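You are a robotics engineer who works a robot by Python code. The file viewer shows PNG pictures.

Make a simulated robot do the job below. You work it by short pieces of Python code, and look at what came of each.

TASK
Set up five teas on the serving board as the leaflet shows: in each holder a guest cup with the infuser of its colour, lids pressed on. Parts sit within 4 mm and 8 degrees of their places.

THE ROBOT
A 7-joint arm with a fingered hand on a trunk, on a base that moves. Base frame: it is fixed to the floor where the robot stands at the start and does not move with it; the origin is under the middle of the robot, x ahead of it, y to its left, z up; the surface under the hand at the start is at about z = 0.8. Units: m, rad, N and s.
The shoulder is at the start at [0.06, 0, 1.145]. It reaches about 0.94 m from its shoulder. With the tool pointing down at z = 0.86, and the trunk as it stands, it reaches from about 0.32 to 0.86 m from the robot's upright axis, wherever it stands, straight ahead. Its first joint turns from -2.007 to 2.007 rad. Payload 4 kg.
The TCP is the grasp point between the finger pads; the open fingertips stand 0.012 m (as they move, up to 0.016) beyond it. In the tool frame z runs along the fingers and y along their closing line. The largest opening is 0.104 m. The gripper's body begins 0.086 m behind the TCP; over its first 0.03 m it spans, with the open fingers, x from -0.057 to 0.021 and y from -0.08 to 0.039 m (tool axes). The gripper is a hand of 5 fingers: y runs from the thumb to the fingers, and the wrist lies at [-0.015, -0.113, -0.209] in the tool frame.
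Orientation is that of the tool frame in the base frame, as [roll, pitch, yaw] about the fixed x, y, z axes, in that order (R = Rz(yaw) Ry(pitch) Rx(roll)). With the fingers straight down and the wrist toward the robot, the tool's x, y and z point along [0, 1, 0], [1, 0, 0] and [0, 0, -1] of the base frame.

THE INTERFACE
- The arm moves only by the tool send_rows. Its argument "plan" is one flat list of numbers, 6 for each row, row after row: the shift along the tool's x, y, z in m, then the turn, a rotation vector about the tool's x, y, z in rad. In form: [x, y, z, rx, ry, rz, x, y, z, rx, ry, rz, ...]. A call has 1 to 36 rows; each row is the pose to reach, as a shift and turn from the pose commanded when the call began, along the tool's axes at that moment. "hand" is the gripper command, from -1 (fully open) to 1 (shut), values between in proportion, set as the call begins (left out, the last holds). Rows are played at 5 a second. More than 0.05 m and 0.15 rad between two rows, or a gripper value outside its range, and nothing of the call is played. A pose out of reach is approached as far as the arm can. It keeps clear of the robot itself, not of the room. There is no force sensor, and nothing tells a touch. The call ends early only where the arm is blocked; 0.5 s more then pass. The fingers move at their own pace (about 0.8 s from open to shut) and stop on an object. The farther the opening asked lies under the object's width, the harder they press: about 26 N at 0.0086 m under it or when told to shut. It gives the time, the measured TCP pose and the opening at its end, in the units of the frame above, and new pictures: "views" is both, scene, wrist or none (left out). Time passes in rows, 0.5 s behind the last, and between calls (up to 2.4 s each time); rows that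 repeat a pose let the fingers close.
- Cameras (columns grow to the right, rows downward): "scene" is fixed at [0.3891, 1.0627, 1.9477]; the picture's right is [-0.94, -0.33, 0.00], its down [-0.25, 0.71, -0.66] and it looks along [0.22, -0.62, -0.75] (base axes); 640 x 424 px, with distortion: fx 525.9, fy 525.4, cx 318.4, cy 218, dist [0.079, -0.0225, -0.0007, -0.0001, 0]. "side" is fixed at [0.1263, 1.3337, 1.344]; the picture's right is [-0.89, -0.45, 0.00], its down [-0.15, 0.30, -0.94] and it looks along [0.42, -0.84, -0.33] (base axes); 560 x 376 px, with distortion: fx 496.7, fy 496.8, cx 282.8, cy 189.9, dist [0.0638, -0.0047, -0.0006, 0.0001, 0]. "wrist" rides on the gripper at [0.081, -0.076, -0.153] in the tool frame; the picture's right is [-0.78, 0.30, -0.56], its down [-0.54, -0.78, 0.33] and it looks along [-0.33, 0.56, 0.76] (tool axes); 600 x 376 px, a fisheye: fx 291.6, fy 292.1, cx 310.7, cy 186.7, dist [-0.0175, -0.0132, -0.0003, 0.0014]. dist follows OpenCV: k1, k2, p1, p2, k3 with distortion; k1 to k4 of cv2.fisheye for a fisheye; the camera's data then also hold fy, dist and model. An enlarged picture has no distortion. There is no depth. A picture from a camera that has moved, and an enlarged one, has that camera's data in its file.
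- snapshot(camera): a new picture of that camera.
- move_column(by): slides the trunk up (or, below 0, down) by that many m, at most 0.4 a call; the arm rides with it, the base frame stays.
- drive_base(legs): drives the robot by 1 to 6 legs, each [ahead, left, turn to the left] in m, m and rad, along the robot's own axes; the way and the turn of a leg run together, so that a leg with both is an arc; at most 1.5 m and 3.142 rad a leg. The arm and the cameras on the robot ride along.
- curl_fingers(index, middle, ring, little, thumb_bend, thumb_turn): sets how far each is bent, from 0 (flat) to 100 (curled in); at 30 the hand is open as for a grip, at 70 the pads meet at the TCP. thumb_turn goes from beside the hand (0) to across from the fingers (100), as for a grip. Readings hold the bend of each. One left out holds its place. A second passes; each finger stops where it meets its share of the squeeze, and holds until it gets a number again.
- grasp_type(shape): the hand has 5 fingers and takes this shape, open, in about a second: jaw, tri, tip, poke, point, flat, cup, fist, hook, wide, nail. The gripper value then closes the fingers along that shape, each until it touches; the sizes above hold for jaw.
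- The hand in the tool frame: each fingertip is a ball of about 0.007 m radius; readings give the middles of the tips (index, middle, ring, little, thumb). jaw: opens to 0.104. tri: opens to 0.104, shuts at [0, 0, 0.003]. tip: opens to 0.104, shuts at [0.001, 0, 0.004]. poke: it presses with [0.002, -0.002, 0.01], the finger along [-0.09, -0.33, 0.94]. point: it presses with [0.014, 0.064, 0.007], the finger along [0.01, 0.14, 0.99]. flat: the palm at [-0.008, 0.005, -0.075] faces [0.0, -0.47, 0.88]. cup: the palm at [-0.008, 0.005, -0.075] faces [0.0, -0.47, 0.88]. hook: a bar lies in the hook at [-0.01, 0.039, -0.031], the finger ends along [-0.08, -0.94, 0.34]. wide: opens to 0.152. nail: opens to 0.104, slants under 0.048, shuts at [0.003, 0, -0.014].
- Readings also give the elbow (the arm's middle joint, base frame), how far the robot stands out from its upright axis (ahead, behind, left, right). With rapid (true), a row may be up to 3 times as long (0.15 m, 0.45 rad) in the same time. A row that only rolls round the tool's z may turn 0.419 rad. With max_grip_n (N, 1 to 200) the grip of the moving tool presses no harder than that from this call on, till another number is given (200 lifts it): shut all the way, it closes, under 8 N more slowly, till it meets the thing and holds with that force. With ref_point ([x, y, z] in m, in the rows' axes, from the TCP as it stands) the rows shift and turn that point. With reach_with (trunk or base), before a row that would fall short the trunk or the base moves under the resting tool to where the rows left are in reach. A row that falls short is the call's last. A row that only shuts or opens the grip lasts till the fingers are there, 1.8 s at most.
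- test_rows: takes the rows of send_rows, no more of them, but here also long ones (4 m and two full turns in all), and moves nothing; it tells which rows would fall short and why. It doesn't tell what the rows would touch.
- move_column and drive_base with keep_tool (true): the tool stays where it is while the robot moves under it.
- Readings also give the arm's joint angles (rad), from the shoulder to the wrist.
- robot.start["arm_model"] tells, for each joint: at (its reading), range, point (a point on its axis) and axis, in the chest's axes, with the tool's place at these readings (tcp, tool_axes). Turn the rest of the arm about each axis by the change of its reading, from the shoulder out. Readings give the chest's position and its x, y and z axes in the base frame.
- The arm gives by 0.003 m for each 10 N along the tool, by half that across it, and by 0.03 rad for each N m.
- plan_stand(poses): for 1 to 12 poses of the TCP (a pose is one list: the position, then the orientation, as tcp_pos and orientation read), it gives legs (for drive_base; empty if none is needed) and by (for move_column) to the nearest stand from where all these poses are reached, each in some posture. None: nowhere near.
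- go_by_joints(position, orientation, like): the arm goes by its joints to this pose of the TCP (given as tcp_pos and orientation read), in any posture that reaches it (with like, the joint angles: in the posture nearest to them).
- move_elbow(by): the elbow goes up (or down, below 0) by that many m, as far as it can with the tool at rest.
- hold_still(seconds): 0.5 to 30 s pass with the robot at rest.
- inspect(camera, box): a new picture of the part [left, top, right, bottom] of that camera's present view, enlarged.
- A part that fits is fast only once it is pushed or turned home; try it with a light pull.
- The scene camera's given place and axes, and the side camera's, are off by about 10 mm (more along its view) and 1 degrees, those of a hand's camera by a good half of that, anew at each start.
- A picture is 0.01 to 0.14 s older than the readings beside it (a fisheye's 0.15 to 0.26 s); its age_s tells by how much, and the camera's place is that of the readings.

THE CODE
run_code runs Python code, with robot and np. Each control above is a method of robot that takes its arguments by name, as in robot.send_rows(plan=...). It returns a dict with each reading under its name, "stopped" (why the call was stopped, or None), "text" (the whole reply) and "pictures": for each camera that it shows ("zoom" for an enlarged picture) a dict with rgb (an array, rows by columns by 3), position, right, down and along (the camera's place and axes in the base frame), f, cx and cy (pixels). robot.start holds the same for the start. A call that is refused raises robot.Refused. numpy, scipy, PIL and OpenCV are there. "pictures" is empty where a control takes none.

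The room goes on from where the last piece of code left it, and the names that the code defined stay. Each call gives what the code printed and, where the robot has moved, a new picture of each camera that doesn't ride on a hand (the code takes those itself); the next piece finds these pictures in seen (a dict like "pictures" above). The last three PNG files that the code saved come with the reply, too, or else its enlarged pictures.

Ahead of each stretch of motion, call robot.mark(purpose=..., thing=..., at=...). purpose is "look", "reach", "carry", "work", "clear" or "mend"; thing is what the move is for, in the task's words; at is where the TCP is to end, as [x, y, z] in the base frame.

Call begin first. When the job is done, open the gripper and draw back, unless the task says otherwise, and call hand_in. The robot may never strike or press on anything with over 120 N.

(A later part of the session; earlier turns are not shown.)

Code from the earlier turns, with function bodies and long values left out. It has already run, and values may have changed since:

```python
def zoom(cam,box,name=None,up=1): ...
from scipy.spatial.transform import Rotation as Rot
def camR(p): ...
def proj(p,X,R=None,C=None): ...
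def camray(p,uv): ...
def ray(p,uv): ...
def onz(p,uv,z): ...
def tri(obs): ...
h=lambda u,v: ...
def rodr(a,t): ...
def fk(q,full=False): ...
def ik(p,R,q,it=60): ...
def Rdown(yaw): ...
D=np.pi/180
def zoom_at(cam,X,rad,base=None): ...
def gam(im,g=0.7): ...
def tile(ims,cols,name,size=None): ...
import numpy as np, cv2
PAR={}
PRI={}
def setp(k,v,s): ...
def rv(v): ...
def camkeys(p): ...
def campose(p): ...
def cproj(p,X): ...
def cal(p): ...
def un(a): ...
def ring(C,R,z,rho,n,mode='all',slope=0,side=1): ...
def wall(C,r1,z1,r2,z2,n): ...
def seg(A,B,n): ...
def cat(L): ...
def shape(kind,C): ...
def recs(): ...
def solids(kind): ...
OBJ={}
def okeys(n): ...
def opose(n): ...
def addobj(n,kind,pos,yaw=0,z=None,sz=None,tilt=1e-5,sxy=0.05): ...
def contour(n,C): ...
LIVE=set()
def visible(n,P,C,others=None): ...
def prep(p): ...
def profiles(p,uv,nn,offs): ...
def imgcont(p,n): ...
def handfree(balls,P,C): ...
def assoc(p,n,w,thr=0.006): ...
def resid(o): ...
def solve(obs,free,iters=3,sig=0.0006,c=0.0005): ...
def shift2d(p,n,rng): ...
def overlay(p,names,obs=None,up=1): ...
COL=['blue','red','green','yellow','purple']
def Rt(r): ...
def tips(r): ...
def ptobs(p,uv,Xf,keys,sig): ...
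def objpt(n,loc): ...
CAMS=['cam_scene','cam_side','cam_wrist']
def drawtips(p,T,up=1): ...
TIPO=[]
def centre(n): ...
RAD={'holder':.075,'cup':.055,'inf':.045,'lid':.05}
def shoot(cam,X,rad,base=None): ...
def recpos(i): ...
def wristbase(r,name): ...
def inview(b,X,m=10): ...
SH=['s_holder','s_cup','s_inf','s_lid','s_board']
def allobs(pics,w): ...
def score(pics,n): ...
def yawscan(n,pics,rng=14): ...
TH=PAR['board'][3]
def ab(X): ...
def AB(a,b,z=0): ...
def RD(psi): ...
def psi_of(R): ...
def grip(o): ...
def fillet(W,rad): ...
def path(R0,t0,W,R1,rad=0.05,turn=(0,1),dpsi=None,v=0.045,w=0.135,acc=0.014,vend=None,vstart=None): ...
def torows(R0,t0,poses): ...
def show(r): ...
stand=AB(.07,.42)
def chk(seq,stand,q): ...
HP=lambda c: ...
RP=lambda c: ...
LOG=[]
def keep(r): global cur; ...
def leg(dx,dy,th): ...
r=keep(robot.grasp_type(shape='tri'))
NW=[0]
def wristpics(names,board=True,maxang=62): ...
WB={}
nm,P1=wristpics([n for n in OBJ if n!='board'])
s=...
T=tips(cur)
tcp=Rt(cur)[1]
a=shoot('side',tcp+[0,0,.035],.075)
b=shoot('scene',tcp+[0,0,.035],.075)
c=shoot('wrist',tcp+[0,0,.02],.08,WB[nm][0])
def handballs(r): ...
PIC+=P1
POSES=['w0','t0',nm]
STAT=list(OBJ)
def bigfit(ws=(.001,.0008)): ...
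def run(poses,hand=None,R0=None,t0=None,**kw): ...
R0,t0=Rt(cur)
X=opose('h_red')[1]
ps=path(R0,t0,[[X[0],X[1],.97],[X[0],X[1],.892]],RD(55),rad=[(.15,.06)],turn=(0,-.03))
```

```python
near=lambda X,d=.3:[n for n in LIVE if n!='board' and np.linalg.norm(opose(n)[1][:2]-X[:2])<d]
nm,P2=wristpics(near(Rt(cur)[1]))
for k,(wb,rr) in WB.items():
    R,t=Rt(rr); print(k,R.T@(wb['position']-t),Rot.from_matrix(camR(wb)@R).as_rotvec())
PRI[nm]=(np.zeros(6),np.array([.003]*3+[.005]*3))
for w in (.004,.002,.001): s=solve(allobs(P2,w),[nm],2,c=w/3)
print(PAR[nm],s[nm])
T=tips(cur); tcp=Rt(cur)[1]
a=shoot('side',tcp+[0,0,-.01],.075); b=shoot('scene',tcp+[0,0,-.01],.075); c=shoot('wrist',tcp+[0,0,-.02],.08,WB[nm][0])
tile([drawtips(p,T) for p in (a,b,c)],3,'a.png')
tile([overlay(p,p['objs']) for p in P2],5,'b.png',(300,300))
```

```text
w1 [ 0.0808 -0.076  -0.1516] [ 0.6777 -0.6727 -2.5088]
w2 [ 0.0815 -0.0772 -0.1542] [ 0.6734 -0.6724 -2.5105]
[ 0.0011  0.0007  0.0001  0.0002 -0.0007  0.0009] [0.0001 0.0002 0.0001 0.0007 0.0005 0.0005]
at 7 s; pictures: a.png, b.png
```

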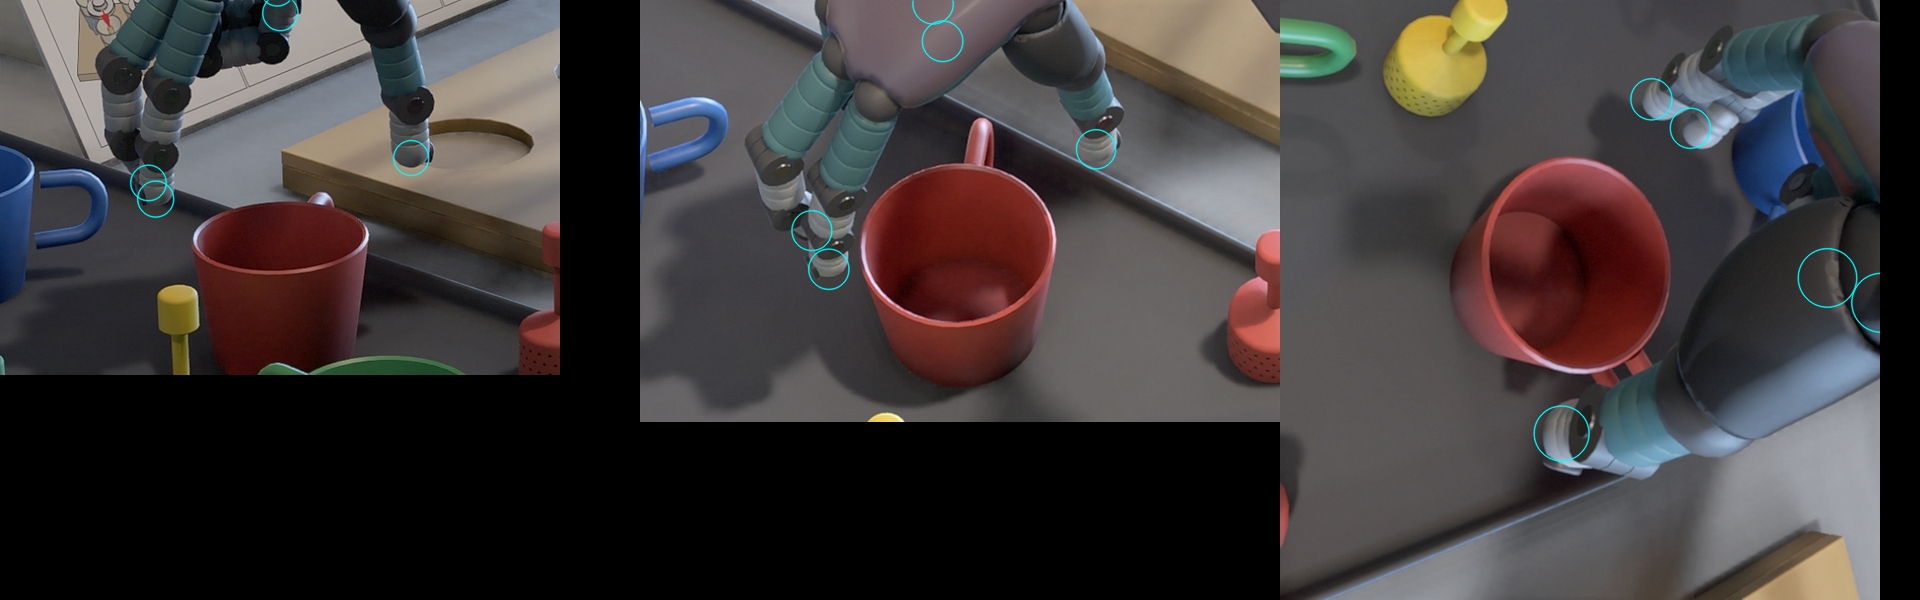

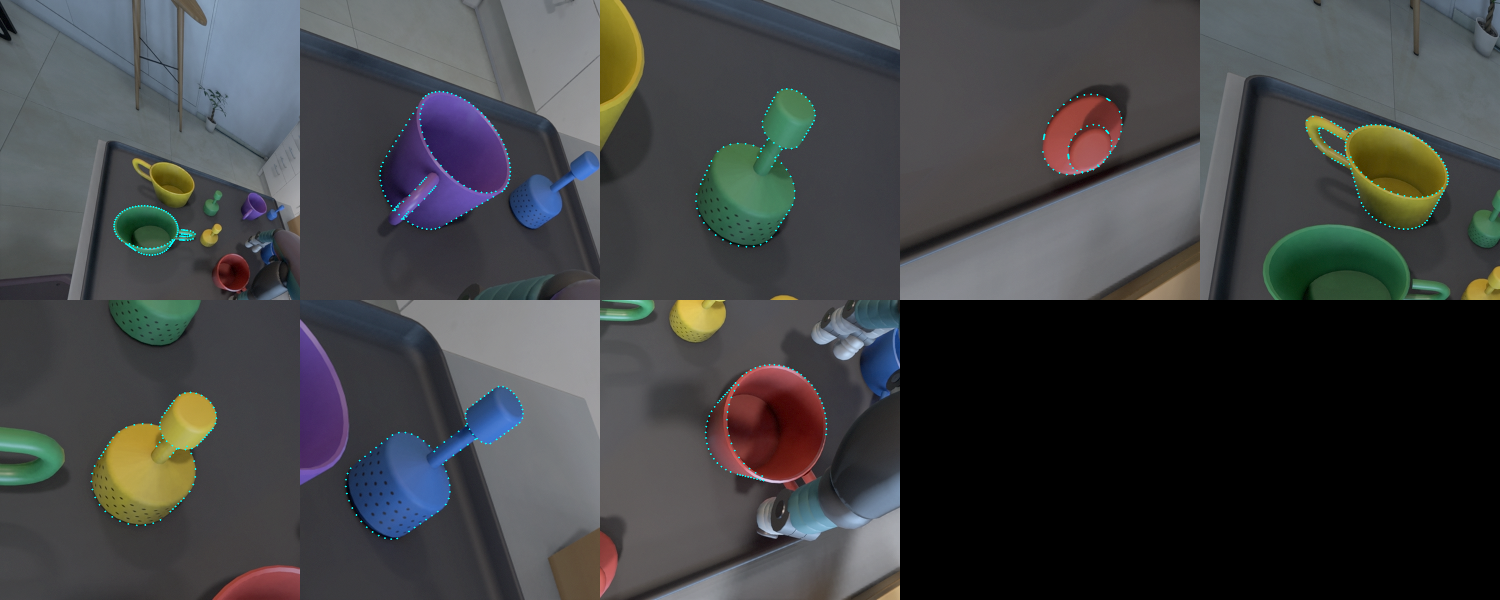

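```python
PRI[nm]=(np.zeros(6),np.array([.0007]*3+[.0015]*3)); PIC+=P2; POSES.append(nm); bigfit()
MOUNT=np.array([.0812,-.0764,-.1528]); RM=rv([0.6756,-0.6726,-2.5097])
def tcp_est(nm):
    wb=WB[nm][0]; R=camR(wb); C=np.array(wb['position']); d=PAR[nm]; C=C+R.T@d[:3]; R=rv(d[3:])@R
    Rtool=R.T@RM; return Rtool,C-Rtool@MOUNT
R0,t0=tcp_est(nm); print(t0-Rt(cur)[1],Rot.from_matrix(R0@Rt(cur)[0].T).as_rotvec()/D)
X=opose('h_red')[1]; G=X+[0,0,.037]; print(G)
run(path(R0,t0,[G],RD(55),v=.025,acc=.01),R0=R0,t0=t0)
r=keep(robot.send_rows(plan=[0]*6,hand=1,max_grip_n=10)); print(r['fingertips'])
```

```text
cam_scene [ 0.0082  0.0091 -0.0019  0.0012 -0.0034 -0.0043] [0.0018 0.001  0.0023 0.0004]
cam_side [ 0.0083  0.0008  0.0005  0.003  -0.0005 -0.0085] [0.0023 0.001  0.0023 0.0002]
cam_wrist [ 0.0043 -0.0058 -0.0091 -0.0004  0.0018  0.0019] [0.0008 0.0008 0.001  0.0014]
zL [0.8065] [0.0011]
zR [0.8062] [0.0011]
board [ 0.6329  0.0841  0.8232 -0.2108  0.      0.    ] [0.0008 0.0008 0.0011 0.0017]
t0 [-0.0001 -0.0001 -0.0001] [0.0006 0.0006 0.0007]
w1 [ 0.0001  0.     -0.0002  0.0001  0.0004 -0.0003] [0.0005 0.0006 0.0005 0.0009]
w2 [ 0.0002  0.0001  0.      0.0001 -0.0005  0.0006] [0.0006 0.0006 0.0006 0.001 ]
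[-0.0008 -0.0004  0.0013] [0.0122 0.056  0.0193]
[0.6951 0.3865 0.8435]
t 9.0 stopped None tcp ab [0.5984 0.5265 0.845 ] psi 55.0 tilt [0.11 0.1 ] open 0.089 bend [35.0, 36.0, 95.0, 96.0, 36.0, 98.0] q [0.637, 1.098, 0.81, 1.836, -0.67, 0.15, -0.585]
  rows 5 err mm [1.2 1.4 1.5] rot [ 0.1  -0.11 -0.02]
t 11.1 stopped None tcp ab [0.5985 0.5262 0.8452] psi 55.0 tilt [0.19 0.02] open 0.061 bend [46.0, 47.0, 99.0, 100.0, 47.0, 100.0] q [0.637, 1.098, 0.81, 1.836, -0.67, 0.15, -0.586]
[[0.0091, 0.0371, 0.0041], [-0.0085, 0.0374, 0.0043], [-0.0249, -0.0084, -0.0605], [-0.0359, -0.0083, -0.067], [-0.0003, -0.0381, 0.0026]]
at 11 s; pictures: scene, side
```

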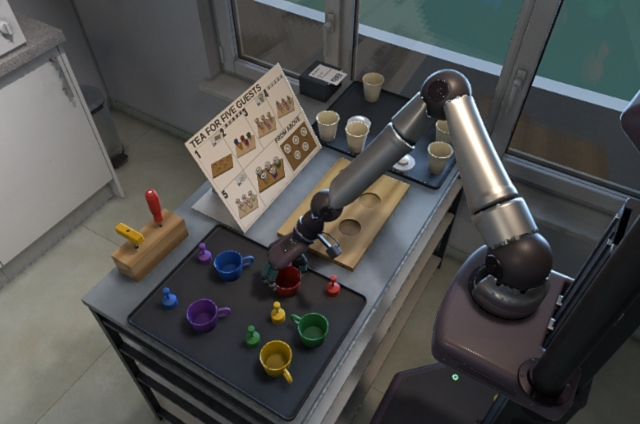

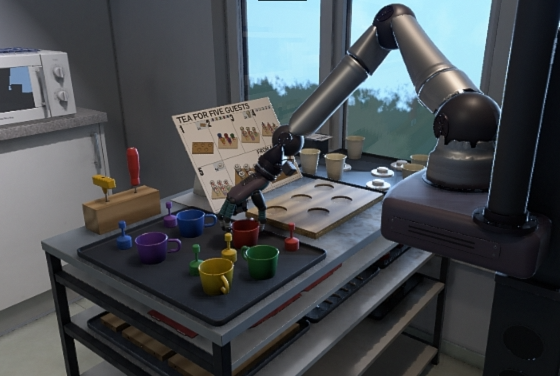

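```python
NOW={n:n for n in OBJ}; VER=[0]
def newstate(base,R,t,tilt=0.05,z=None,sz=None):
    old=NOW[base]; VER[0]+=1; n='%s@%d'%(base,VER[0]); kind=OBJ[old]['kind']
    yaw=np.arctan2(R[1,0],R[0,0]); tl=np.cross([0,0,1],R[:,2])
    addobj(n,kind,t,yaw,z=z,tilt=tilt,sz=sz)
    if tilt>1e-4: PAR[n][4:]=tl[:2]
    LIVE.discard(old); LIVE.add(n); NOW[base]=n; return n
def armballs(r):
    B=list(handballs(r)); R,t=Rt(r); wr=t+R@[-.015,-.113,-.209]; el=np.array(r['elbow']); cm=t+R@[.081,-.076,-.165]
    for u in np.linspace(0,1,4): B.append([*((t+R@[-.015,-.07,-.14])*(1-u)+wr*u),.042])
    for u in np.linspace(0,1,14): B.append([*(wr*(1-u)+el*u),.05])
    B.append([*cm,.025]); return np.array(B)
def fixedpics(n,rad=None,cams=('scene','side')):
    out=[]
    for cam in cams:
        p=shoot(cam,centre(n),rad or RAD[OBJ[n]['kind']]); p['objs']=[n]; p['hand']=armballs(cur); out.append(p)
    return out
def measure(names,ws=(.003,.002,.001,.0007),d=.28,static=None,name='a.png',scan=False):
    t=Rt(cur)[1]; st=[n for n in near(t,d) if n not in names] if static is None else static
    st=sorted(st,key=lambda n:np.linalg.norm(opose(n)[1]-t))[:7]
    nm,Ps=wristpics(st); wb=WB[nm][0]; Po=[]
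    for n in names:
        if inview(wb,centre(n),-30):
            p=shoot('wrist',centre(n),RAD[OBJ[n]['kind']]*(1 if OBJ[n]['kind']=='holder' else 1.2),wb); p['objs']=[n]; Po.append(p)
        Po+=fixedpics(n)
    for w in (.003,.0015,.001): 
        O=allobs(Ps,w)
        if O: solve(O,[nm],2,c=w/3)
    for k,w in enumerate(ws):
        if scan and k==2:
            for n in names:
                if OBJ[n]['kind']=='holder': print('yawscan',yawscan(n,[p for p in Po if n in p['objs']]))
        O=allobs(Po,w)+allobs(Ps,.001); s=solve(O,[nm]+list(names),2,c=w/3)
    R0,t0=tcp_est(nm)
    print(nm,'pose corr',PAR[nm],'tcp est-read mm',((t0-t)*1e3).round(1))
    for n in names:
        R,tt=opose(n); oo=[o for o in O if o['n']==n]
        print(n,'ab',ab(tt)[0],'yaw %.1f'%((PAR[n][3]-TH)/D%360),'axis ab deg',(ab(R[:,2])[0,:2]/D).round(1),'in tool mm',(R0.T@(tt-t0)*1e3).round(1),'sd',(s[n][:3]*1e3).round(2),[(o['p']['cam'][:2],len(o['idx']),o['tot'],round(float(np.median(np.abs(resid(o))))*1e3,2)) for o in oo])
    if name:
        ims=[]
        for p in Po:
            im=overlay(p,p['objs']); H,W=im.shape[:2]; m=min(W,int(H*1.15)); ims.append(cv2.resize(im[:,(W-m)//2:(W+m)//2],(int(400*m/H),400),interpolation=cv2.INTER_AREA))
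        tile(ims,3,name)
    global LAST; LAST=dict(nm=nm,Ps=Ps,Po=Po)
    return R0,t0
n=newstate('h_red',*opose('h_red'))
R0,t0=measure([n]); print(ab(opose('h_red')[1]))
```

```text
w3 pose corr [ 0.0003  0.001  -0.0014  0.0005 -0.0024 -0.0029] tcp est-read mm [-1.2 -1.6  0.4]
h_red@1 ab [0.598  0.5253 0.8067] yaw 294.9 axis ab deg [-0.3  0.2] in tool mm [ 0.2  0.9 38.9] sd [0.15 0.17 0.14] [('wr', 51, 52, 0.12), ('sc', 49, 50, 0.11), ('si', 63, 64, 0.07)]
[[0.5976 0.5249 0.8065]]
at 11 s; pictures: a.png
```

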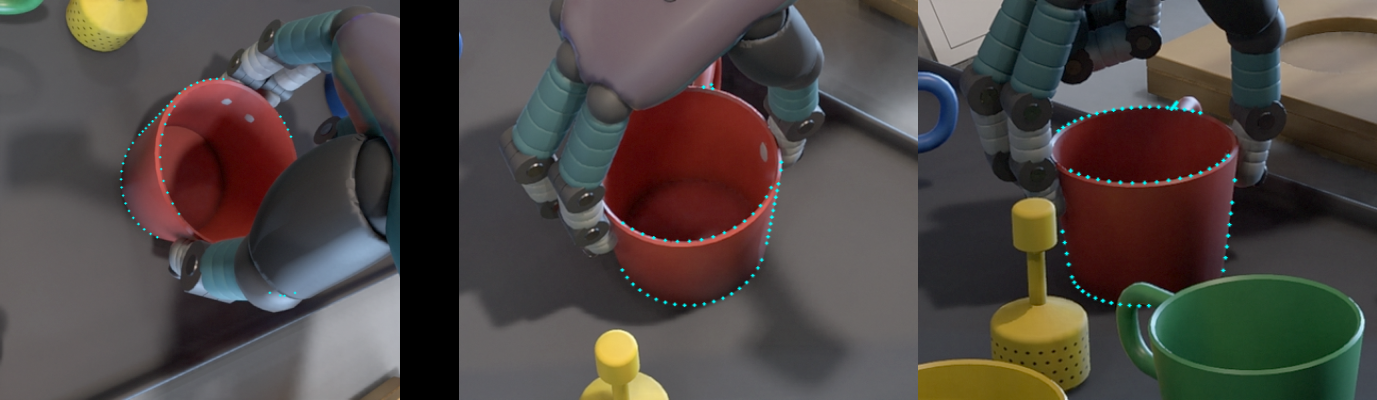

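```python
TH=PAR['board'][3]; nT=np.array([np.cos(TH),np.sin(TH),0]); uT=np.array([-np.sin(TH),np.cos(TH),0])
def inhand(n,R0,t0):
    R,t=opose(n); return R0.T@R,R0.T@(t-t0)
def fl(x): return [float(v) for v in x]
def predict(base,H,tilt=.08):
    R,t=Rt(cur); return newstate(base,R@H[0],t+R@H[1],tilt=tilt)
RECZ=lambda:PAR['board'][2]-.0068
def carry_holder(c,R0,t0,dpsi,top=.075,hover=.011,via=None):
    n=NOW['h_'+c]; H=inhand(n,R0,t0); R1=RD(psi_of(R0)+dpsi); X=recpos(COL.index(c))
    t1=X+[0,0,hover]-R1@H[1]; robot.mark(purpose='carry',thing=c+' holder',at=fl(t1-[0,0,hover+.0068]))
    zt=t0[2]+top; W=[[t0[0],t0[1],zt]]+(via or [])+[[t1[0],t1[1],zt],t1]
    ps=path(R0,t0,W,R1,rad=[(.045,.08)]+[(.08,.08)]*len(via or [])+[(.08,.04)],turn=(.04,-.02),dpsi=dpsi)
    tx=robot.test_rows(plan=torows(R0,t0,ps))['text'].split('\n')[0]; print(tx)
    assert tx.startswith('every row')
    run(ps,R0=R0,t0=t0); return H
need=lambda c:(180-(PAR[NOW['h_'+c]][3]-TH)/D+180)%360-180
print(need('red'))
H=carry_holder('red',R0,t0,need('red'),top=.065)
```

```text
-114.74102093657933
every row is in reach
t 15.6 stopped None tcp ab [0.6621 0.2159 0.8734] psi -60.1 tilt [-0.26  0.07] open 0.0604 bend [46.0, 47.0, 100.0, 100.0, 47.0, 100.0] q [-0.288, 1.073, -0.777, 1.628, 0.527, 0.241, 0.538]
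  rows 20 err mm [ 3.7 -0.1  0.4] rot [ 0.07  0.26 -0.2 ]
at 16 s; pictures: scene, side
```

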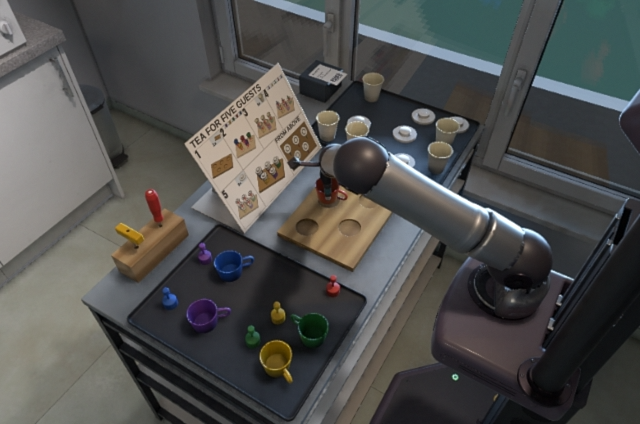

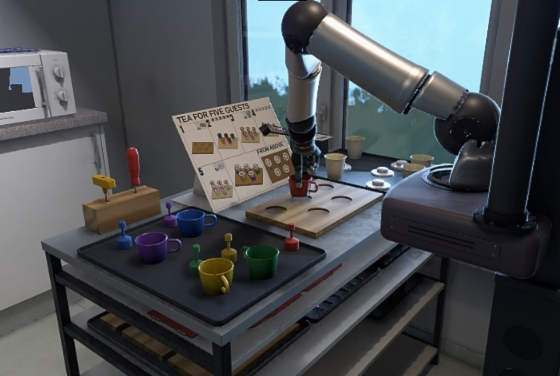

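```python
n=predict('h_red',H); R0,t0=measure([n],scan=True); print('target',ab(recpos(1)))
```

```text
yawscan (np.float64(0.49999999999999434), np.float32(0.04573608))
w4 pose corr [ 0.0005 -0.0005 -0.003   0.0021 -0.0018  0.0008] tcp est-read mm [0.4 1.2 1.7]
h_red@2 ab [0.6622 0.2159 0.8339] yaw 179.5 axis ab deg [1.  0.1] in tool mm [-0.3  1.1 41.2] sd [0.15 0.22 0.14] [('wr', 49, 53, 0.25), ('sc', 101, 102, 0.16), ('si', 112, 115, 0.19)]
target [[0.6591 0.2146 0.8232]]
at 16 s; pictures: a.png
```

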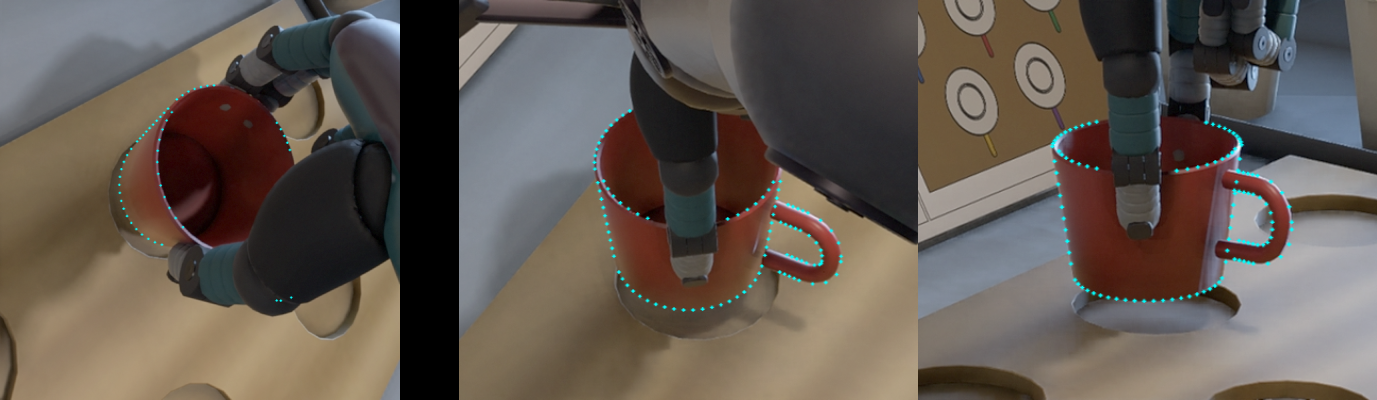

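```python
def lower(n,R0,t0,X,yaw=None,fix=.006,level=True,v=.012,press=.0003):
    """bring the held part's base to X; the sideways correction is done in the first part of the way"""
    R,t=opose(n); dR=np.eye(3)
    if level: dR=rv(np.cross(R[:,2],[0,0,1]))
    if yaw is not None: dR=rv([0,0,(yaw-PAR[n][3]+np.pi)%(2*np.pi)-np.pi])@dR
    t1=np.array(X)-[0,0,press]+dR@(t0-t); R1=dR@R0
    ps=path(R0,t0,[[t1[0],t1[1],t0[2]-fix],t1],R1,rad=.004,turn=(0,fix+.003),v=v,acc=.006,w=.04)
    return run(ps,R0=R0,t0=t0)
def seat(c): X=recpos(COL.index(c)); X[2]=RECZ(); return X
H=inhand(n,R0,t0)
lower(n,R0,t0,seat('red'),TH+np.pi,v=.008)
```

```text
t 16.7 stopped None tcp ab [0.657  0.2143 0.8547] psi -59.4 tilt [ 0.83 -0.3 ] open 0.0603 bend [46.0, 47.0, 100.0, 100.0, 47.0, 100.0] q [-0.253, 1.082, -0.723, 1.651, 0.538, 0.157, 0.518]
  rows 4 err mm [-1.6 -1.1 -2.6] rot [-0.16 -0.16  0.14]
at 17 s; pictures: scene, side
```

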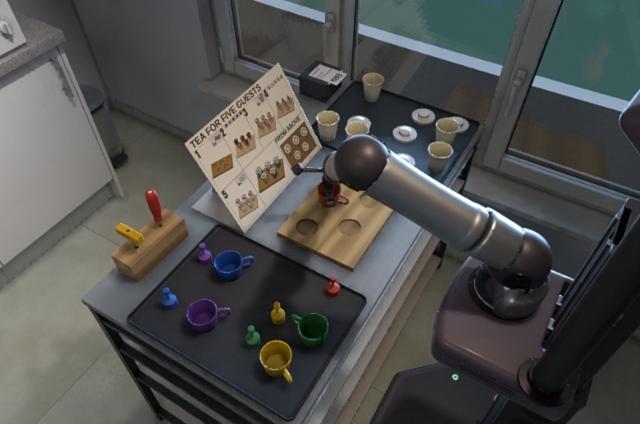

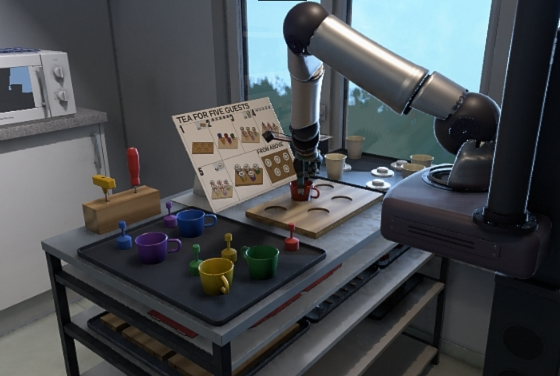

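```python
n=predict('h_red',H); R0,t0=measure([n]); print('target',ab(seat('red')))
```

```text
w5 pose corr [-0.0001 -0.0012 -0.0022  0.0019 -0.0012 -0.0012] tcp est-read mm [0.8 0.2 2.5]
h_red@3 ab [0.6585 0.214  0.8167] yaw 179.2 axis ab deg [0.1 0.3] in tool mm [-0.1  0.7 40.5] sd [0.16 0.25 0.18] [('wr', 52, 53, 0.25), ('sc', 100, 101, 0.42), ('si', 109, 115, 0.24)]
target [[0.6591 0.2146 0.8164]]
at 17 s; pictures: a.png
```

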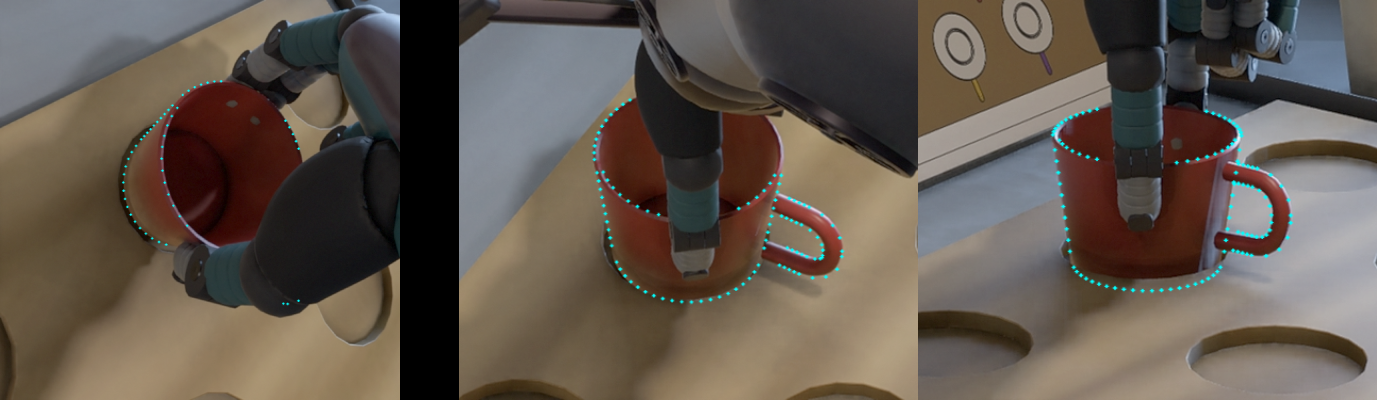

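```python
_visible0=visible
def visible(n,P,C,others=None):
    ok=_visible0(n,P,C,others); zb=PAR['board'][2]
    if n!='board' and (P[:,2]<zb).any():
        rc=np.array([recpos(i) for i in range(5)]); d=np.linalg.norm(rc[:,:2]-P[:,:2].mean(0),axis=1); k=d.argmin()
        if d[k]<.03:
            Q=P+(C-P)*((zb+.001-P[:,2])/(C[2]-P[:,2]))[:,None]
            ok&=~((P[:,2]<zb+.001)&(np.linalg.norm(Q[:,:2]-rc[k,:2],axis=1)>PAR['s_board'][2]-.001))
    return ok
def addlast():
    global PIC
    PIC+=LAST['Ps']+LAST['Po']; POSES.append(LAST['nm'])
    for p in LAST['Po']:
        for n in p['objs']:
            if n not in STAT: STAT.append(n)
PRI[LAST['nm']]=(np.zeros(6),np.array([.001]*3+[.002]*3))
tile([overlay(p,p['objs']) for p in LAST['Ps']],4,'a.png',(400,400))
addlast(); bigfit((.0015,.001,.0008))
print(ab(opose(n)[1]),ab(seat('red')),[(o['p']['cam'],o['n'],round(float(np.median(np.abs(resid(o))))*1e3,2)) for o in allobs(LAST['Ps']+LAST['Po'],.0008)])
print(PAR['s_holder'],PAR['s_board'])
```

```text
cam_scene [ 0.0085  0.0094 -0.0021  0.0012 -0.0034 -0.0043] [0.0018 0.0009 0.0022 0.0004]
cam_side [ 0.0086  0.0009  0.0002  0.003  -0.0004 -0.0085] [0.0022 0.001  0.0022 0.0002]
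cam_wrist [ 0.004  -0.0059 -0.0098  0.0001  0.0015  0.0018] [0.0007 0.0007 0.0009 0.0013]
zL [0.8066] [0.0011]
zR [0.8063] [0.0011]
board [ 0.6325  0.0843  0.8233 -0.2107  0.      0.    ] [0.0006 0.0006 0.001  0.0017]
w1 [ 0.0001  0.0004  0.0001 -0.0003  0.0007 -0.0002] [0.0004 0.0005 0.0004 0.0009]
w2 [ 0.0001  0.      0.0003 -0.0003 -0.0003  0.0007] [0.0006 0.0006 0.0006 0.001 ]
w5 [ 0.0002 -0.0009 -0.0017  0.0022 -0.0014 -0.0008] [0.0007 0.0007 0.0005 0.0011]
[[0.6583 0.214  0.8167]] [[0.6586 0.2147 0.8165]] [('wrist', 'c2', 0.09), ('wrist', 'board', 0.14), ('wrist', 'board', 0.16), ('wrist', 'board', 0.1), ('wrist', 'h_red@3', 0.33), ('scene', 'h_red@3', 0.23), ('side', 'h_red@3', 0.21)]
[0.0353 0.0334 0.0523 0.0284 0.0617 0.0459 0.019  0.0035 0.0121] [ 0.1195  0.1775  0.0314  0.0577 -0.0448  0.1197]
at 17 s; pictures: a.png
```

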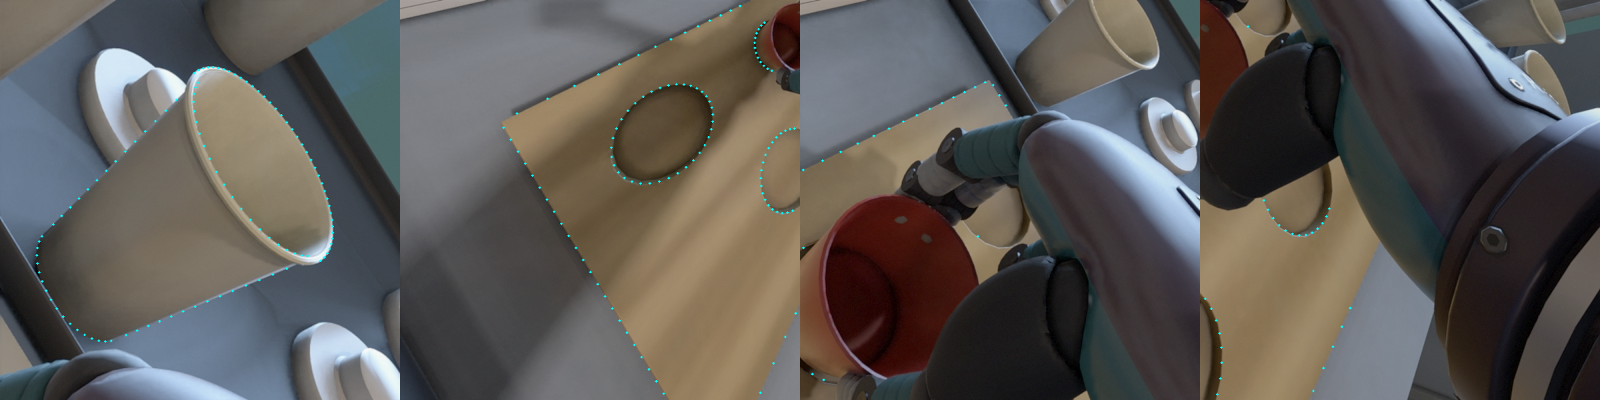

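```python
def release(thing,o,**kw):
    R,t=Rt(cur); robot.mark(purpose='clear',thing=thing,at=fl(t))
    return keep(robot.send_rows(plan=[0]*6,hand=grip(o),**kw))
def reach(thing,G,psi,hover,top,R0=None,t0=None,hand=None,dpsi=None,rise=.03,drop=.02,via=None):
    if R0 is None: R0,t0=Rt(cur)
    robot.mark(purpose='reach',thing=thing,at=fl(G)); t1=np.array(G)+[0,0,hover]
    W=([[t0[0],t0[1],top]] if top>t0[2]+.005 else [])+(via or [])+[[t1[0],t1[1],top],t1]
    rad=([(max(top-t0[2]-rise,.005),.07)] if top>t0[2]+.005 else [])+[(.08,.08)]*len(via or [])+[(.07,max(top-t1[2]-.003,.003))]
    ps=path(R0,t0,W,RD(psi),rad=rad,turn=(rise+.005,-.005),dpsi=dpsi)
    tx=robot.test_rows(plan=torows(R0,t0,ps))['text'].split('\n')[0]; assert tx.startswith('every row'),tx
    return run(ps,hand=hand,R0=R0,t0=t0)
release('red holder',.09)
HG=lambda c:opose(NOW['h_'+c])[1]+[0,0,.038]
reach('purple holder',HG('purple'),-10,.047,.925,R0,t0)
```

```text
t 18.1 stopped None tcp ab [0.657  0.2145 0.8543] psi -59.4 tilt [ 0.79 -0.19] open 0.0913 bend [35.0, 35.0, 96.0, 97.0, 35.0, 98.0] q [-0.253, 1.084, -0.723, 1.651, 0.538, 0.157, 0.518]
t 22.0 stopped None tcp ab [0.7158 0.7083 0.8916] psi -10.0 tilt [ 0.16 -0.  ] open 0.0913 bend [35.0, 35.0, 95.0, 96.0, 35.0, 98.0] q [-0.967, 1.129, -0.723, 1.321, 0.37, 0.384, 0.618]
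  rows 16 err mm [-0.8 -0.   0. ] rot [-0.   -0.16  0.03]
at 22 s; pictures: scene, side
```

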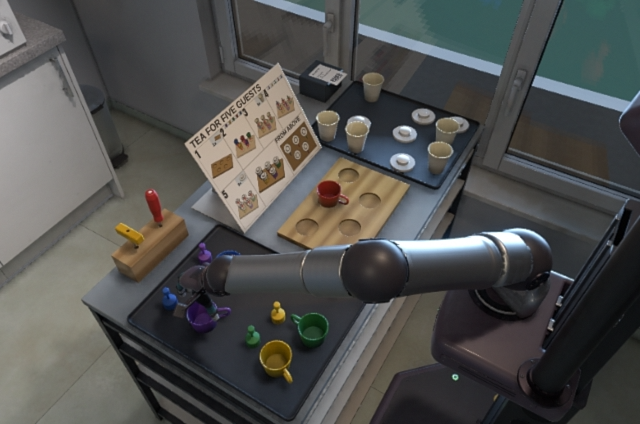

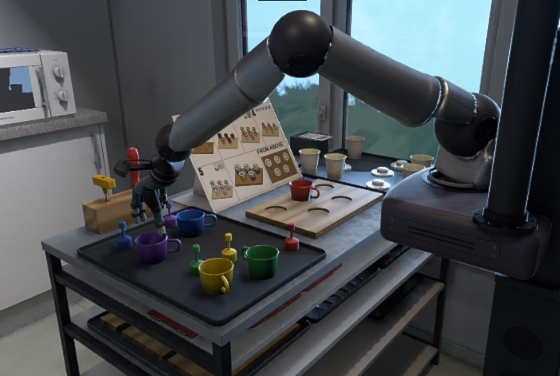

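```python
def settled(base,name='b.png',z=None,cams=('scene','side'),ws=(.002,.001,.0007),tilt=.03):
    n=newstate(base,*opose(NOW[base]),tilt=tilt); Po=fixedpics(n,cams=cams)
    for w in ws: O=allobs(Po,w); s=solve(O,[n],2,c=w/3)
    R,tt=opose(n); print(n,'ab',ab(tt)[0],'yaw %.1f'%((PAR[n][3]-TH)/D%360),'axis',(ab(R[:,2])[0,:2]/D).round(1),'sd',(s[n][:3]*1e3).round(2),[(o['p']['cam'][:2],len(o['idx']),o['tot'],round(float(np.median(np.abs(resid(o))))*1e3,2)) for o in O])
    if name: tile([overlay(p,p['objs']) for p in Po],2,name,(480,320))
    return n
def locate(d=.3):
    t=Rt(cur)[1]; st=sorted(near(t,d),key=lambda n:np.linalg.norm(opose(n)[1]-t))[:8]
    nm,Ps=wristpics(st); PRI[nm]=(np.zeros(6),np.array([.0012]*3+[.0025]*3))
    for w in (.004,.002,.001): O=allobs(Ps,w); s=solve(O,[nm],2,c=w/3)
    R0,t0=tcp_est(nm); print(nm,PAR[nm],'tcp est',ab(t0)[0],'est-read mm',((t0-t)*1e3).round(1),[(o['n'],len(o['idx']),round(float(np.median(np.abs(resid(o))))*1e3,2)) for o in O])
    global LAST; LAST=dict(nm=nm,Ps=Ps,Po=[]); return R0,t0
settled('h_red'); print(ab(seat('red')))
R0,t0=locate(); print(ab(HG('purple')))
```

```text
h_red@4 ab [0.6584 0.2149 0.8165] yaw 180.6 axis [ 0.1 -0.2] sd [0.18 0.29 0.18] [('sc', 111, 112, 0.14), ('si', 110, 111, 0.26)]
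[[0.6586 0.2147 0.8165]]
w6 [ 0.0002  0.0006  0.0001  0.0018 -0.0012 -0.0009] tcp est [0.7154 0.7085 0.8903] est-read mm [-0.4  0.2 -1.3] [('h_purple', 79, 0.11), ('i_blue', 83, 0.07)]
[[0.7167 0.7085 0.8446]]
at 22 s; pictures: b.png
```

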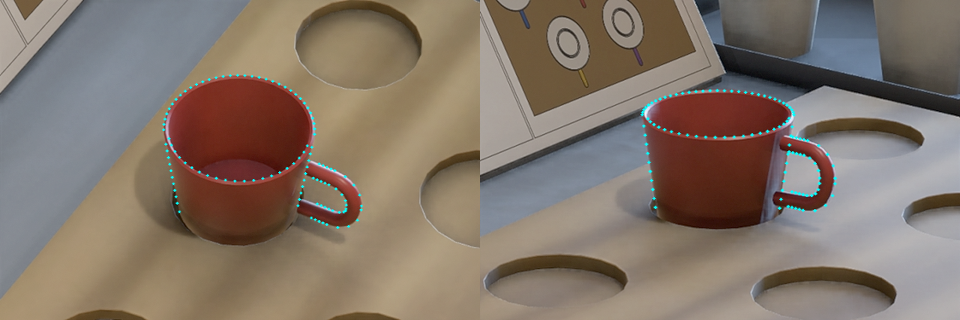

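```python
def close(f,**kw):
    r=keep(robot.send_rows(plan=[0]*6,hand=1,max_grip_n=f,**kw)); print('  tips',[r['fingertips'][i] for i in (0,1,4)]); return r
G=HG('purple'); run(path(R0,t0,[G],RD(-10),v=.025,acc=.01),R0=R0,t0=t0); close(10)
assert .055<cur['opening']<.068
R0,t0=RD(-10),G
H=carry_holder('purple',R0,t0,need('purple'),top=.08)
```

```text
t 23.9 stopped None tcp ab [0.718  0.7094 0.8448] psi -10.0 tilt [ 0.21 -0.02] open 0.0913 bend [35.0, 35.0, 95.0, 96.0, 35.0, 98.0] q [-0.946, 1.222, -0.696, 1.288, 0.386, 0.328, 0.644]
  rows 5 err mm [1.5 0.6 0.2] rot [-0.02 -0.21  0.03]
t 26.0 stopped None tcp ab [0.7179 0.7095 0.8449] psi -10.0 tilt [ 0.21 -0.02] open 0.062 bend [48.0, 49.0, 97.0, 98.0, 44.0, 99.0] q [-0.946, 1.222, -0.696, 1.288, 0.386, 0.328, 0.644]
  tips [[0.0085, 0.0354, 0.0042], [-0.0092, 0.0352, 0.0038], [0.001, -0.0395, 0.0032]]
every row is in reach
t 30.9 stopped None tcp ab [0.5553 0.1559 0.8709] psi -53.2 tilt [0.12 0.02] open 0.0587 bend [49.0, 50.0, 100.0, 100.0, 46.0, 99.0] q [0.154, 0.819, -0.417, 1.934, 0.223, -0.134, 0.344]
  rows 18 err mm [-0.5  1.2 -1.4] rot [ 0.02 -0.12  0.03]
at 31 s; pictures: scene, side
```

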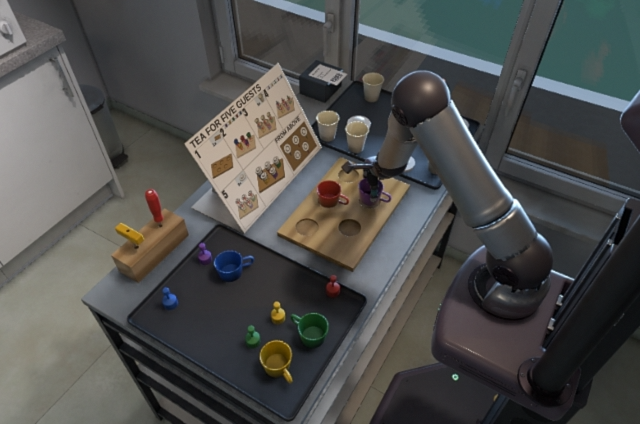

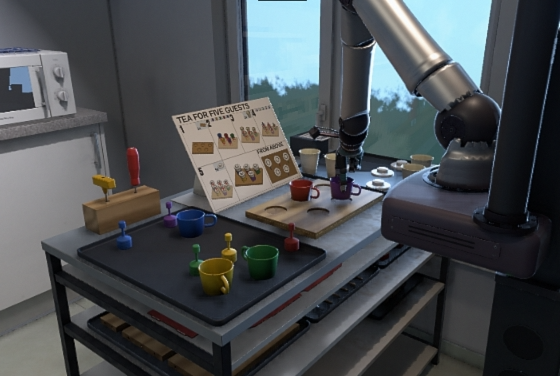

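```python
n=predict('h_purple',H); R0,t0=measure([n],scan=True); print('target',ab(seat('purple')))
```

```text
yawscan (np.float64(0.0), np.float32(0.047300827))
w7 pose corr [-0.0002 -0.0008 -0.0002  0.001   0.0008 -0.0006] tcp est-read mm [ 0.8 -0.6  0. ]
h_purple@5 ab [0.556  0.1583 0.8328] yaw 180.2 axis ab deg [-0.8 -1. ] in tool mm [ 1.5 -2.4 38.1] sd [0.15 0.22 0.15] [('wr', 53, 55, 0.2), ('sc', 100, 103, 0.18), ('si', 114, 115, 0.17)]
target [[0.556  0.1549 0.8165]]
at 31 s; pictures: a.png
```

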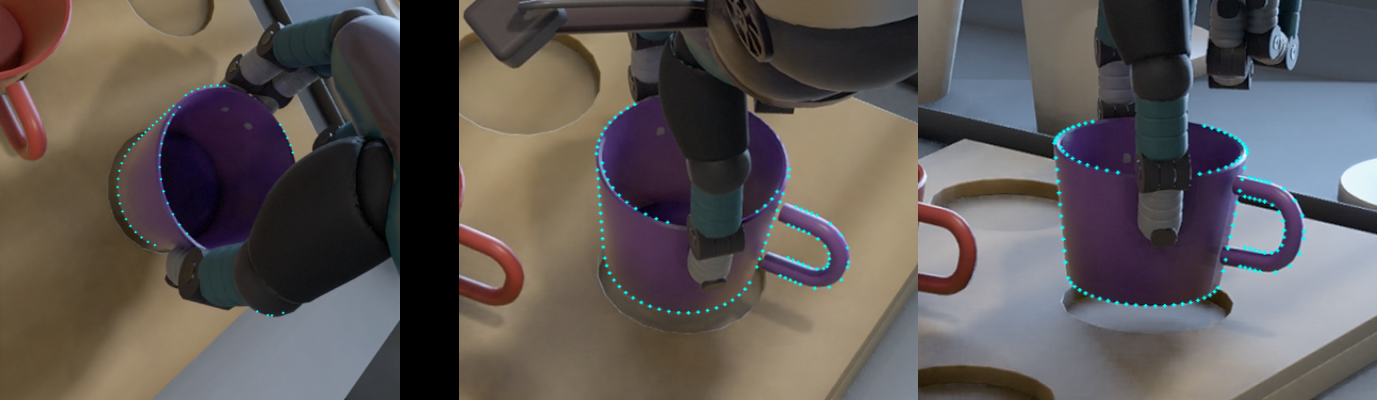

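```python
H=inhand(n,R0,t0); lower(n,R0,t0,seat('purple'),TH+np.pi,v=.008,fix=.005)
n=predict('h_purple',H); R0,t0=measure([n]); print('target',ab(seat('purple')))
```

```text
t 32.1 stopped None tcp ab [0.5565 0.1523 0.8555] psi -53.4 tilt [-0.91 -0.9 ] open 0.0593 bend [48.0, 49.0, 100.0, 100.0, 46.0, 99.0] q [0.138, 0.871, -0.433, 1.918, 0.237, -0.157, 0.349]
  rows 4 err mm [-0.4 -0.3  1.2] rot [-0.1   0.09  0.05]
w8 pose corr [ 0.0001 -0.0004 -0.0016 -0.0001 -0.0005 -0.0015] tcp est-read mm [-0.4  0.4  1.4]
h_purple@6 ab [0.5549 0.1542 0.8175] yaw 180.1 axis ab deg [0.5 0.3] in tool mm [ 0.9 -2.1 39.4] sd [0.16 0.24 0.18] [('wr', 51, 53, 0.21), ('sc', 83, 83, 0.21), ('si', 92, 93, 0.21)]
target [[0.556  0.1549 0.8165]]
at 32 s; pictures: scene, side, a.png
```

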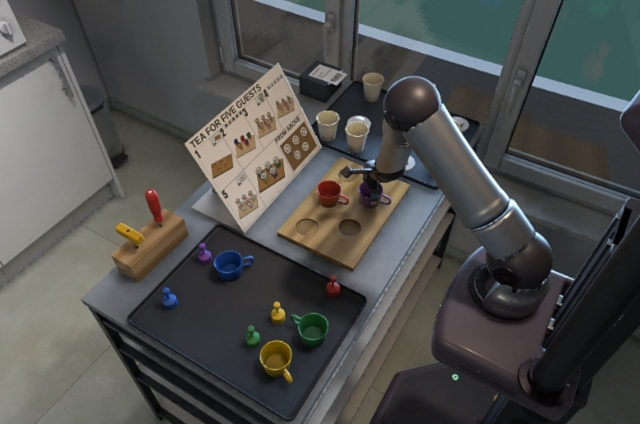

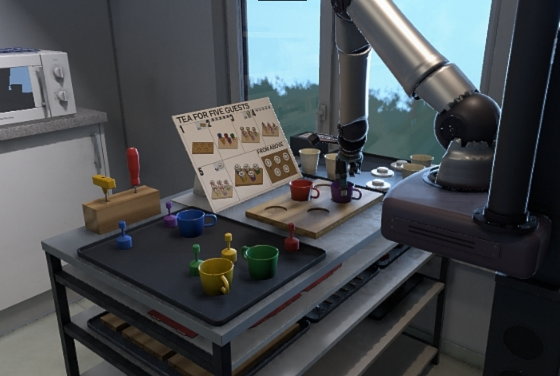

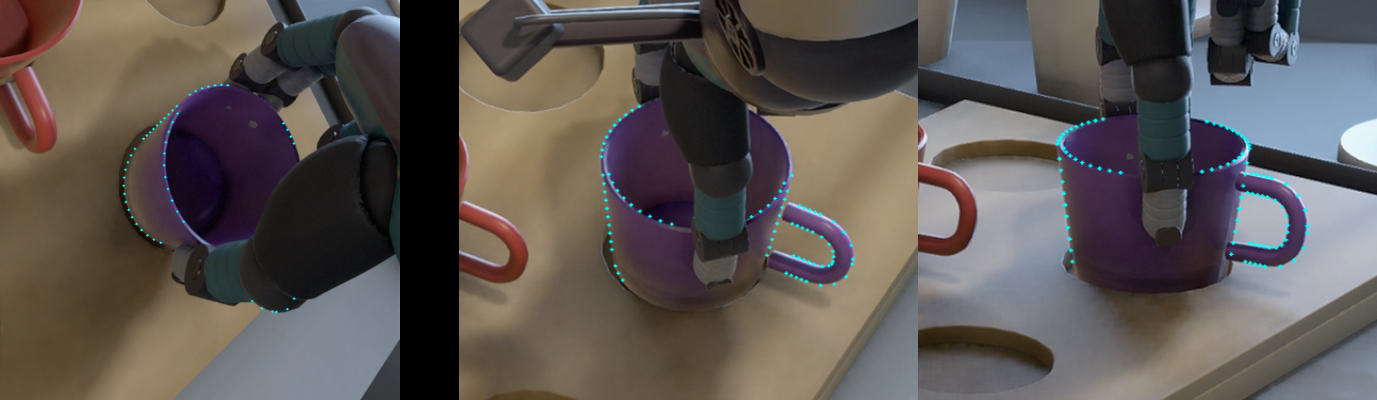

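```python
def reach(thing,G,psi,top,R0=None,t0=None,hand=None,dpsi=None,rise=.03,drop=.045,via=None,hover=0,vend=(.018,.02)):
    if R0 is None: R0,t0=Rt(cur)
    robot.mark(purpose='reach',thing=thing,at=fl(G)); t1=np.array(G)+[0,0,hover]; up=top>t0[2]+.005
    W=([[t0[0],t0[1],top]] if up else [])+(via or [])+[[t1[0],t1[1],top],t1]
    rad=([(max(top-t0[2]-rise,.005),.07)] if up else [])+[(.08,.08)]*len(via or [])+[(.07,max(top-t1[2]-drop,.003))]
    R1=RD(psi) if np.isscalar(psi) else psi
    ps=path(R0,t0,W,R1,rad=rad,turn=(rise+.005 if up else 0,-drop-.002),dpsi=dpsi,vend=vend)
    tx=robot.test_rows(plan=torows(R0,t0,ps))['text'].split('\n')[0]; assert tx.startswith('every row'),tx
    return run(ps,hand=hand,R0=R0,t0=t0)
release('purple holder',.09)
G=HG('yellow'); reach('yellow holder',G,20,.93,R0,t0)
assert np.linalg.norm(Rt(cur)[1]-G)<.005
close(8)
```

```text
t 33.6 stopped None tcp ab [0.5563 0.1524 0.8556] psi -53.3 tilt [-0.96 -0.79] open 0.0923 bend [35.0, 35.0, 96.0, 97.0, 34.0, 98.0] q [0.138, 0.871, -0.433, 1.918, 0.237, -0.157, 0.349]
t 38.8 stopped None tcp ab [0.5105 0.7103 0.8445] psi 19.5 tilt [0.03 0.  ] open 0.0923 bend [35.0, 35.0, 95.0, 96.0, 34.0, 98.0] q [-0.929, 0.829, -0.265, 2.019, 0.278, -0.291, 0.175]
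  rows 19 err mm [ 4.5 -1.  -0.1] rot [ 0.   -0.03 -0.46]
t 40.8 stopped None tcp ab [0.5104 0.7102 0.8445] psi 19.5 tilt [0.03 0.  ] open 0.0634 bend [49.0, 49.0, 95.0, 96.0, 43.0, 99.0] q [-0.929, 0.829, -0.265, 2.021, 0.278, -0.291, 0.175]
  tips [[0.0083, 0.034, 0.0037], [-0.0099, 0.0353, 0.0028], [0.0001, -0.0446, 0.0021]]
at 41 s; pictures: scene, side
```

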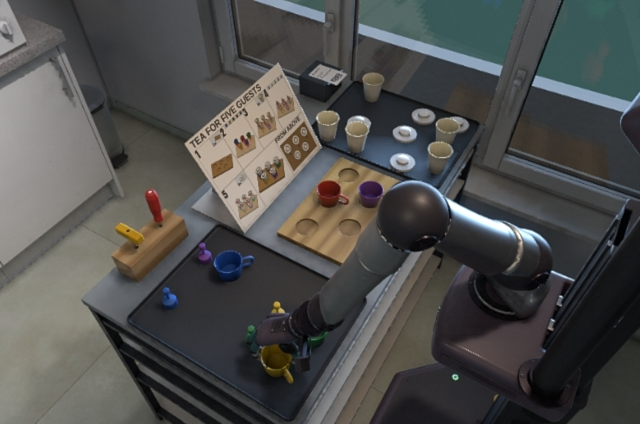

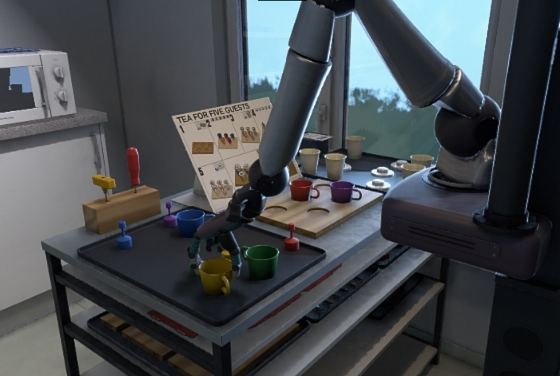

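```python
settled('h_purple'); print(ab(seat('purple')))
n=newstate('h_yellow',*opose('h_yellow')); R0,t0=measure([n])
```

```text
h_purple@7 ab [0.5551 0.1555 0.8167] yaw 180.4 axis [ 0.  -0.2] sd [0.19 0.33 0.19] [('sc', 72, 72, 0.15), ('si', 109, 111, 0.16)]
[[0.556  0.1549 0.8165]]
w9 pose corr [ 0.001   0.0011 -0.0001  0.001  -0.0012  0.0004] tcp est-read mm [-2.4 -0.5 -0. ]
h_yellow@8 ab [0.5051 0.71   0.8073] yaw 155.1 axis ab deg [-1.1  0.2] in tool mm [ 1.9 -2.5 37.2] sd [0.22 0.21 0.2 ] [('wr', 80, 83, 0.16), ('sc', 61, 62, 0.11), ('si', 98, 98, 0.14)]
at 41 s; pictures: b.png, a.png
```

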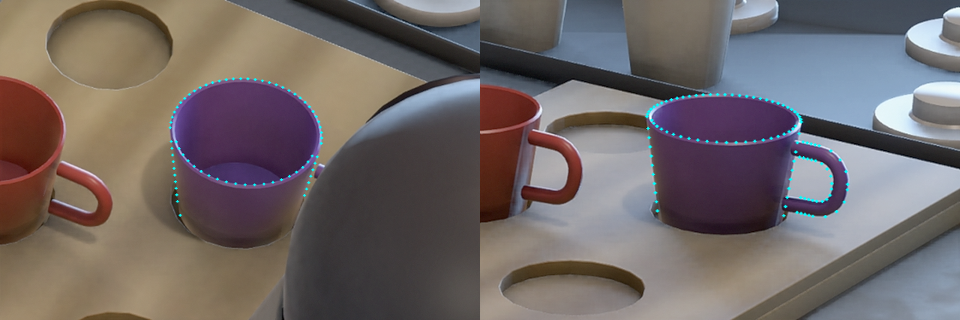

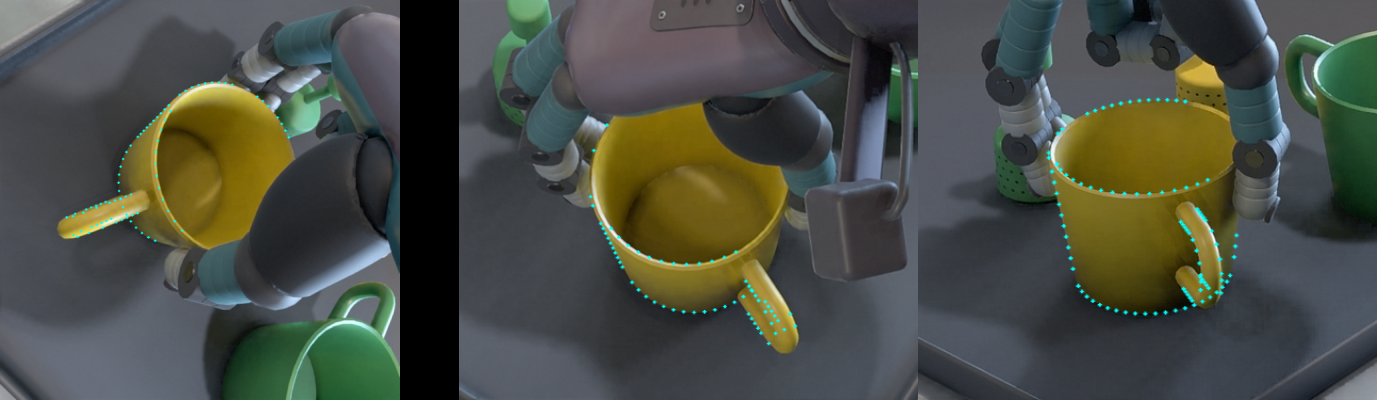

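```python
H=carry_holder('yellow',R0,t0,need('yellow'),top=.085)
```

```text
every row is in reach
t 44.7 stopped None tcp ab [0.5588 0.2723 0.8695] psi 44.5 tilt [-0.09  0.21] open 0.0585 bend [50.0, 51.0, 100.0, 100.0, 45.0, 99.0] q [0.654, 0.827, 0.075, 1.796, -2.094, -0.684, 0.869]
  rows 16 err mm [-0.9 -2.5 -1.9] rot [ 0.21  0.09 -0.14]
at 45 s; pictures: scene, side
```

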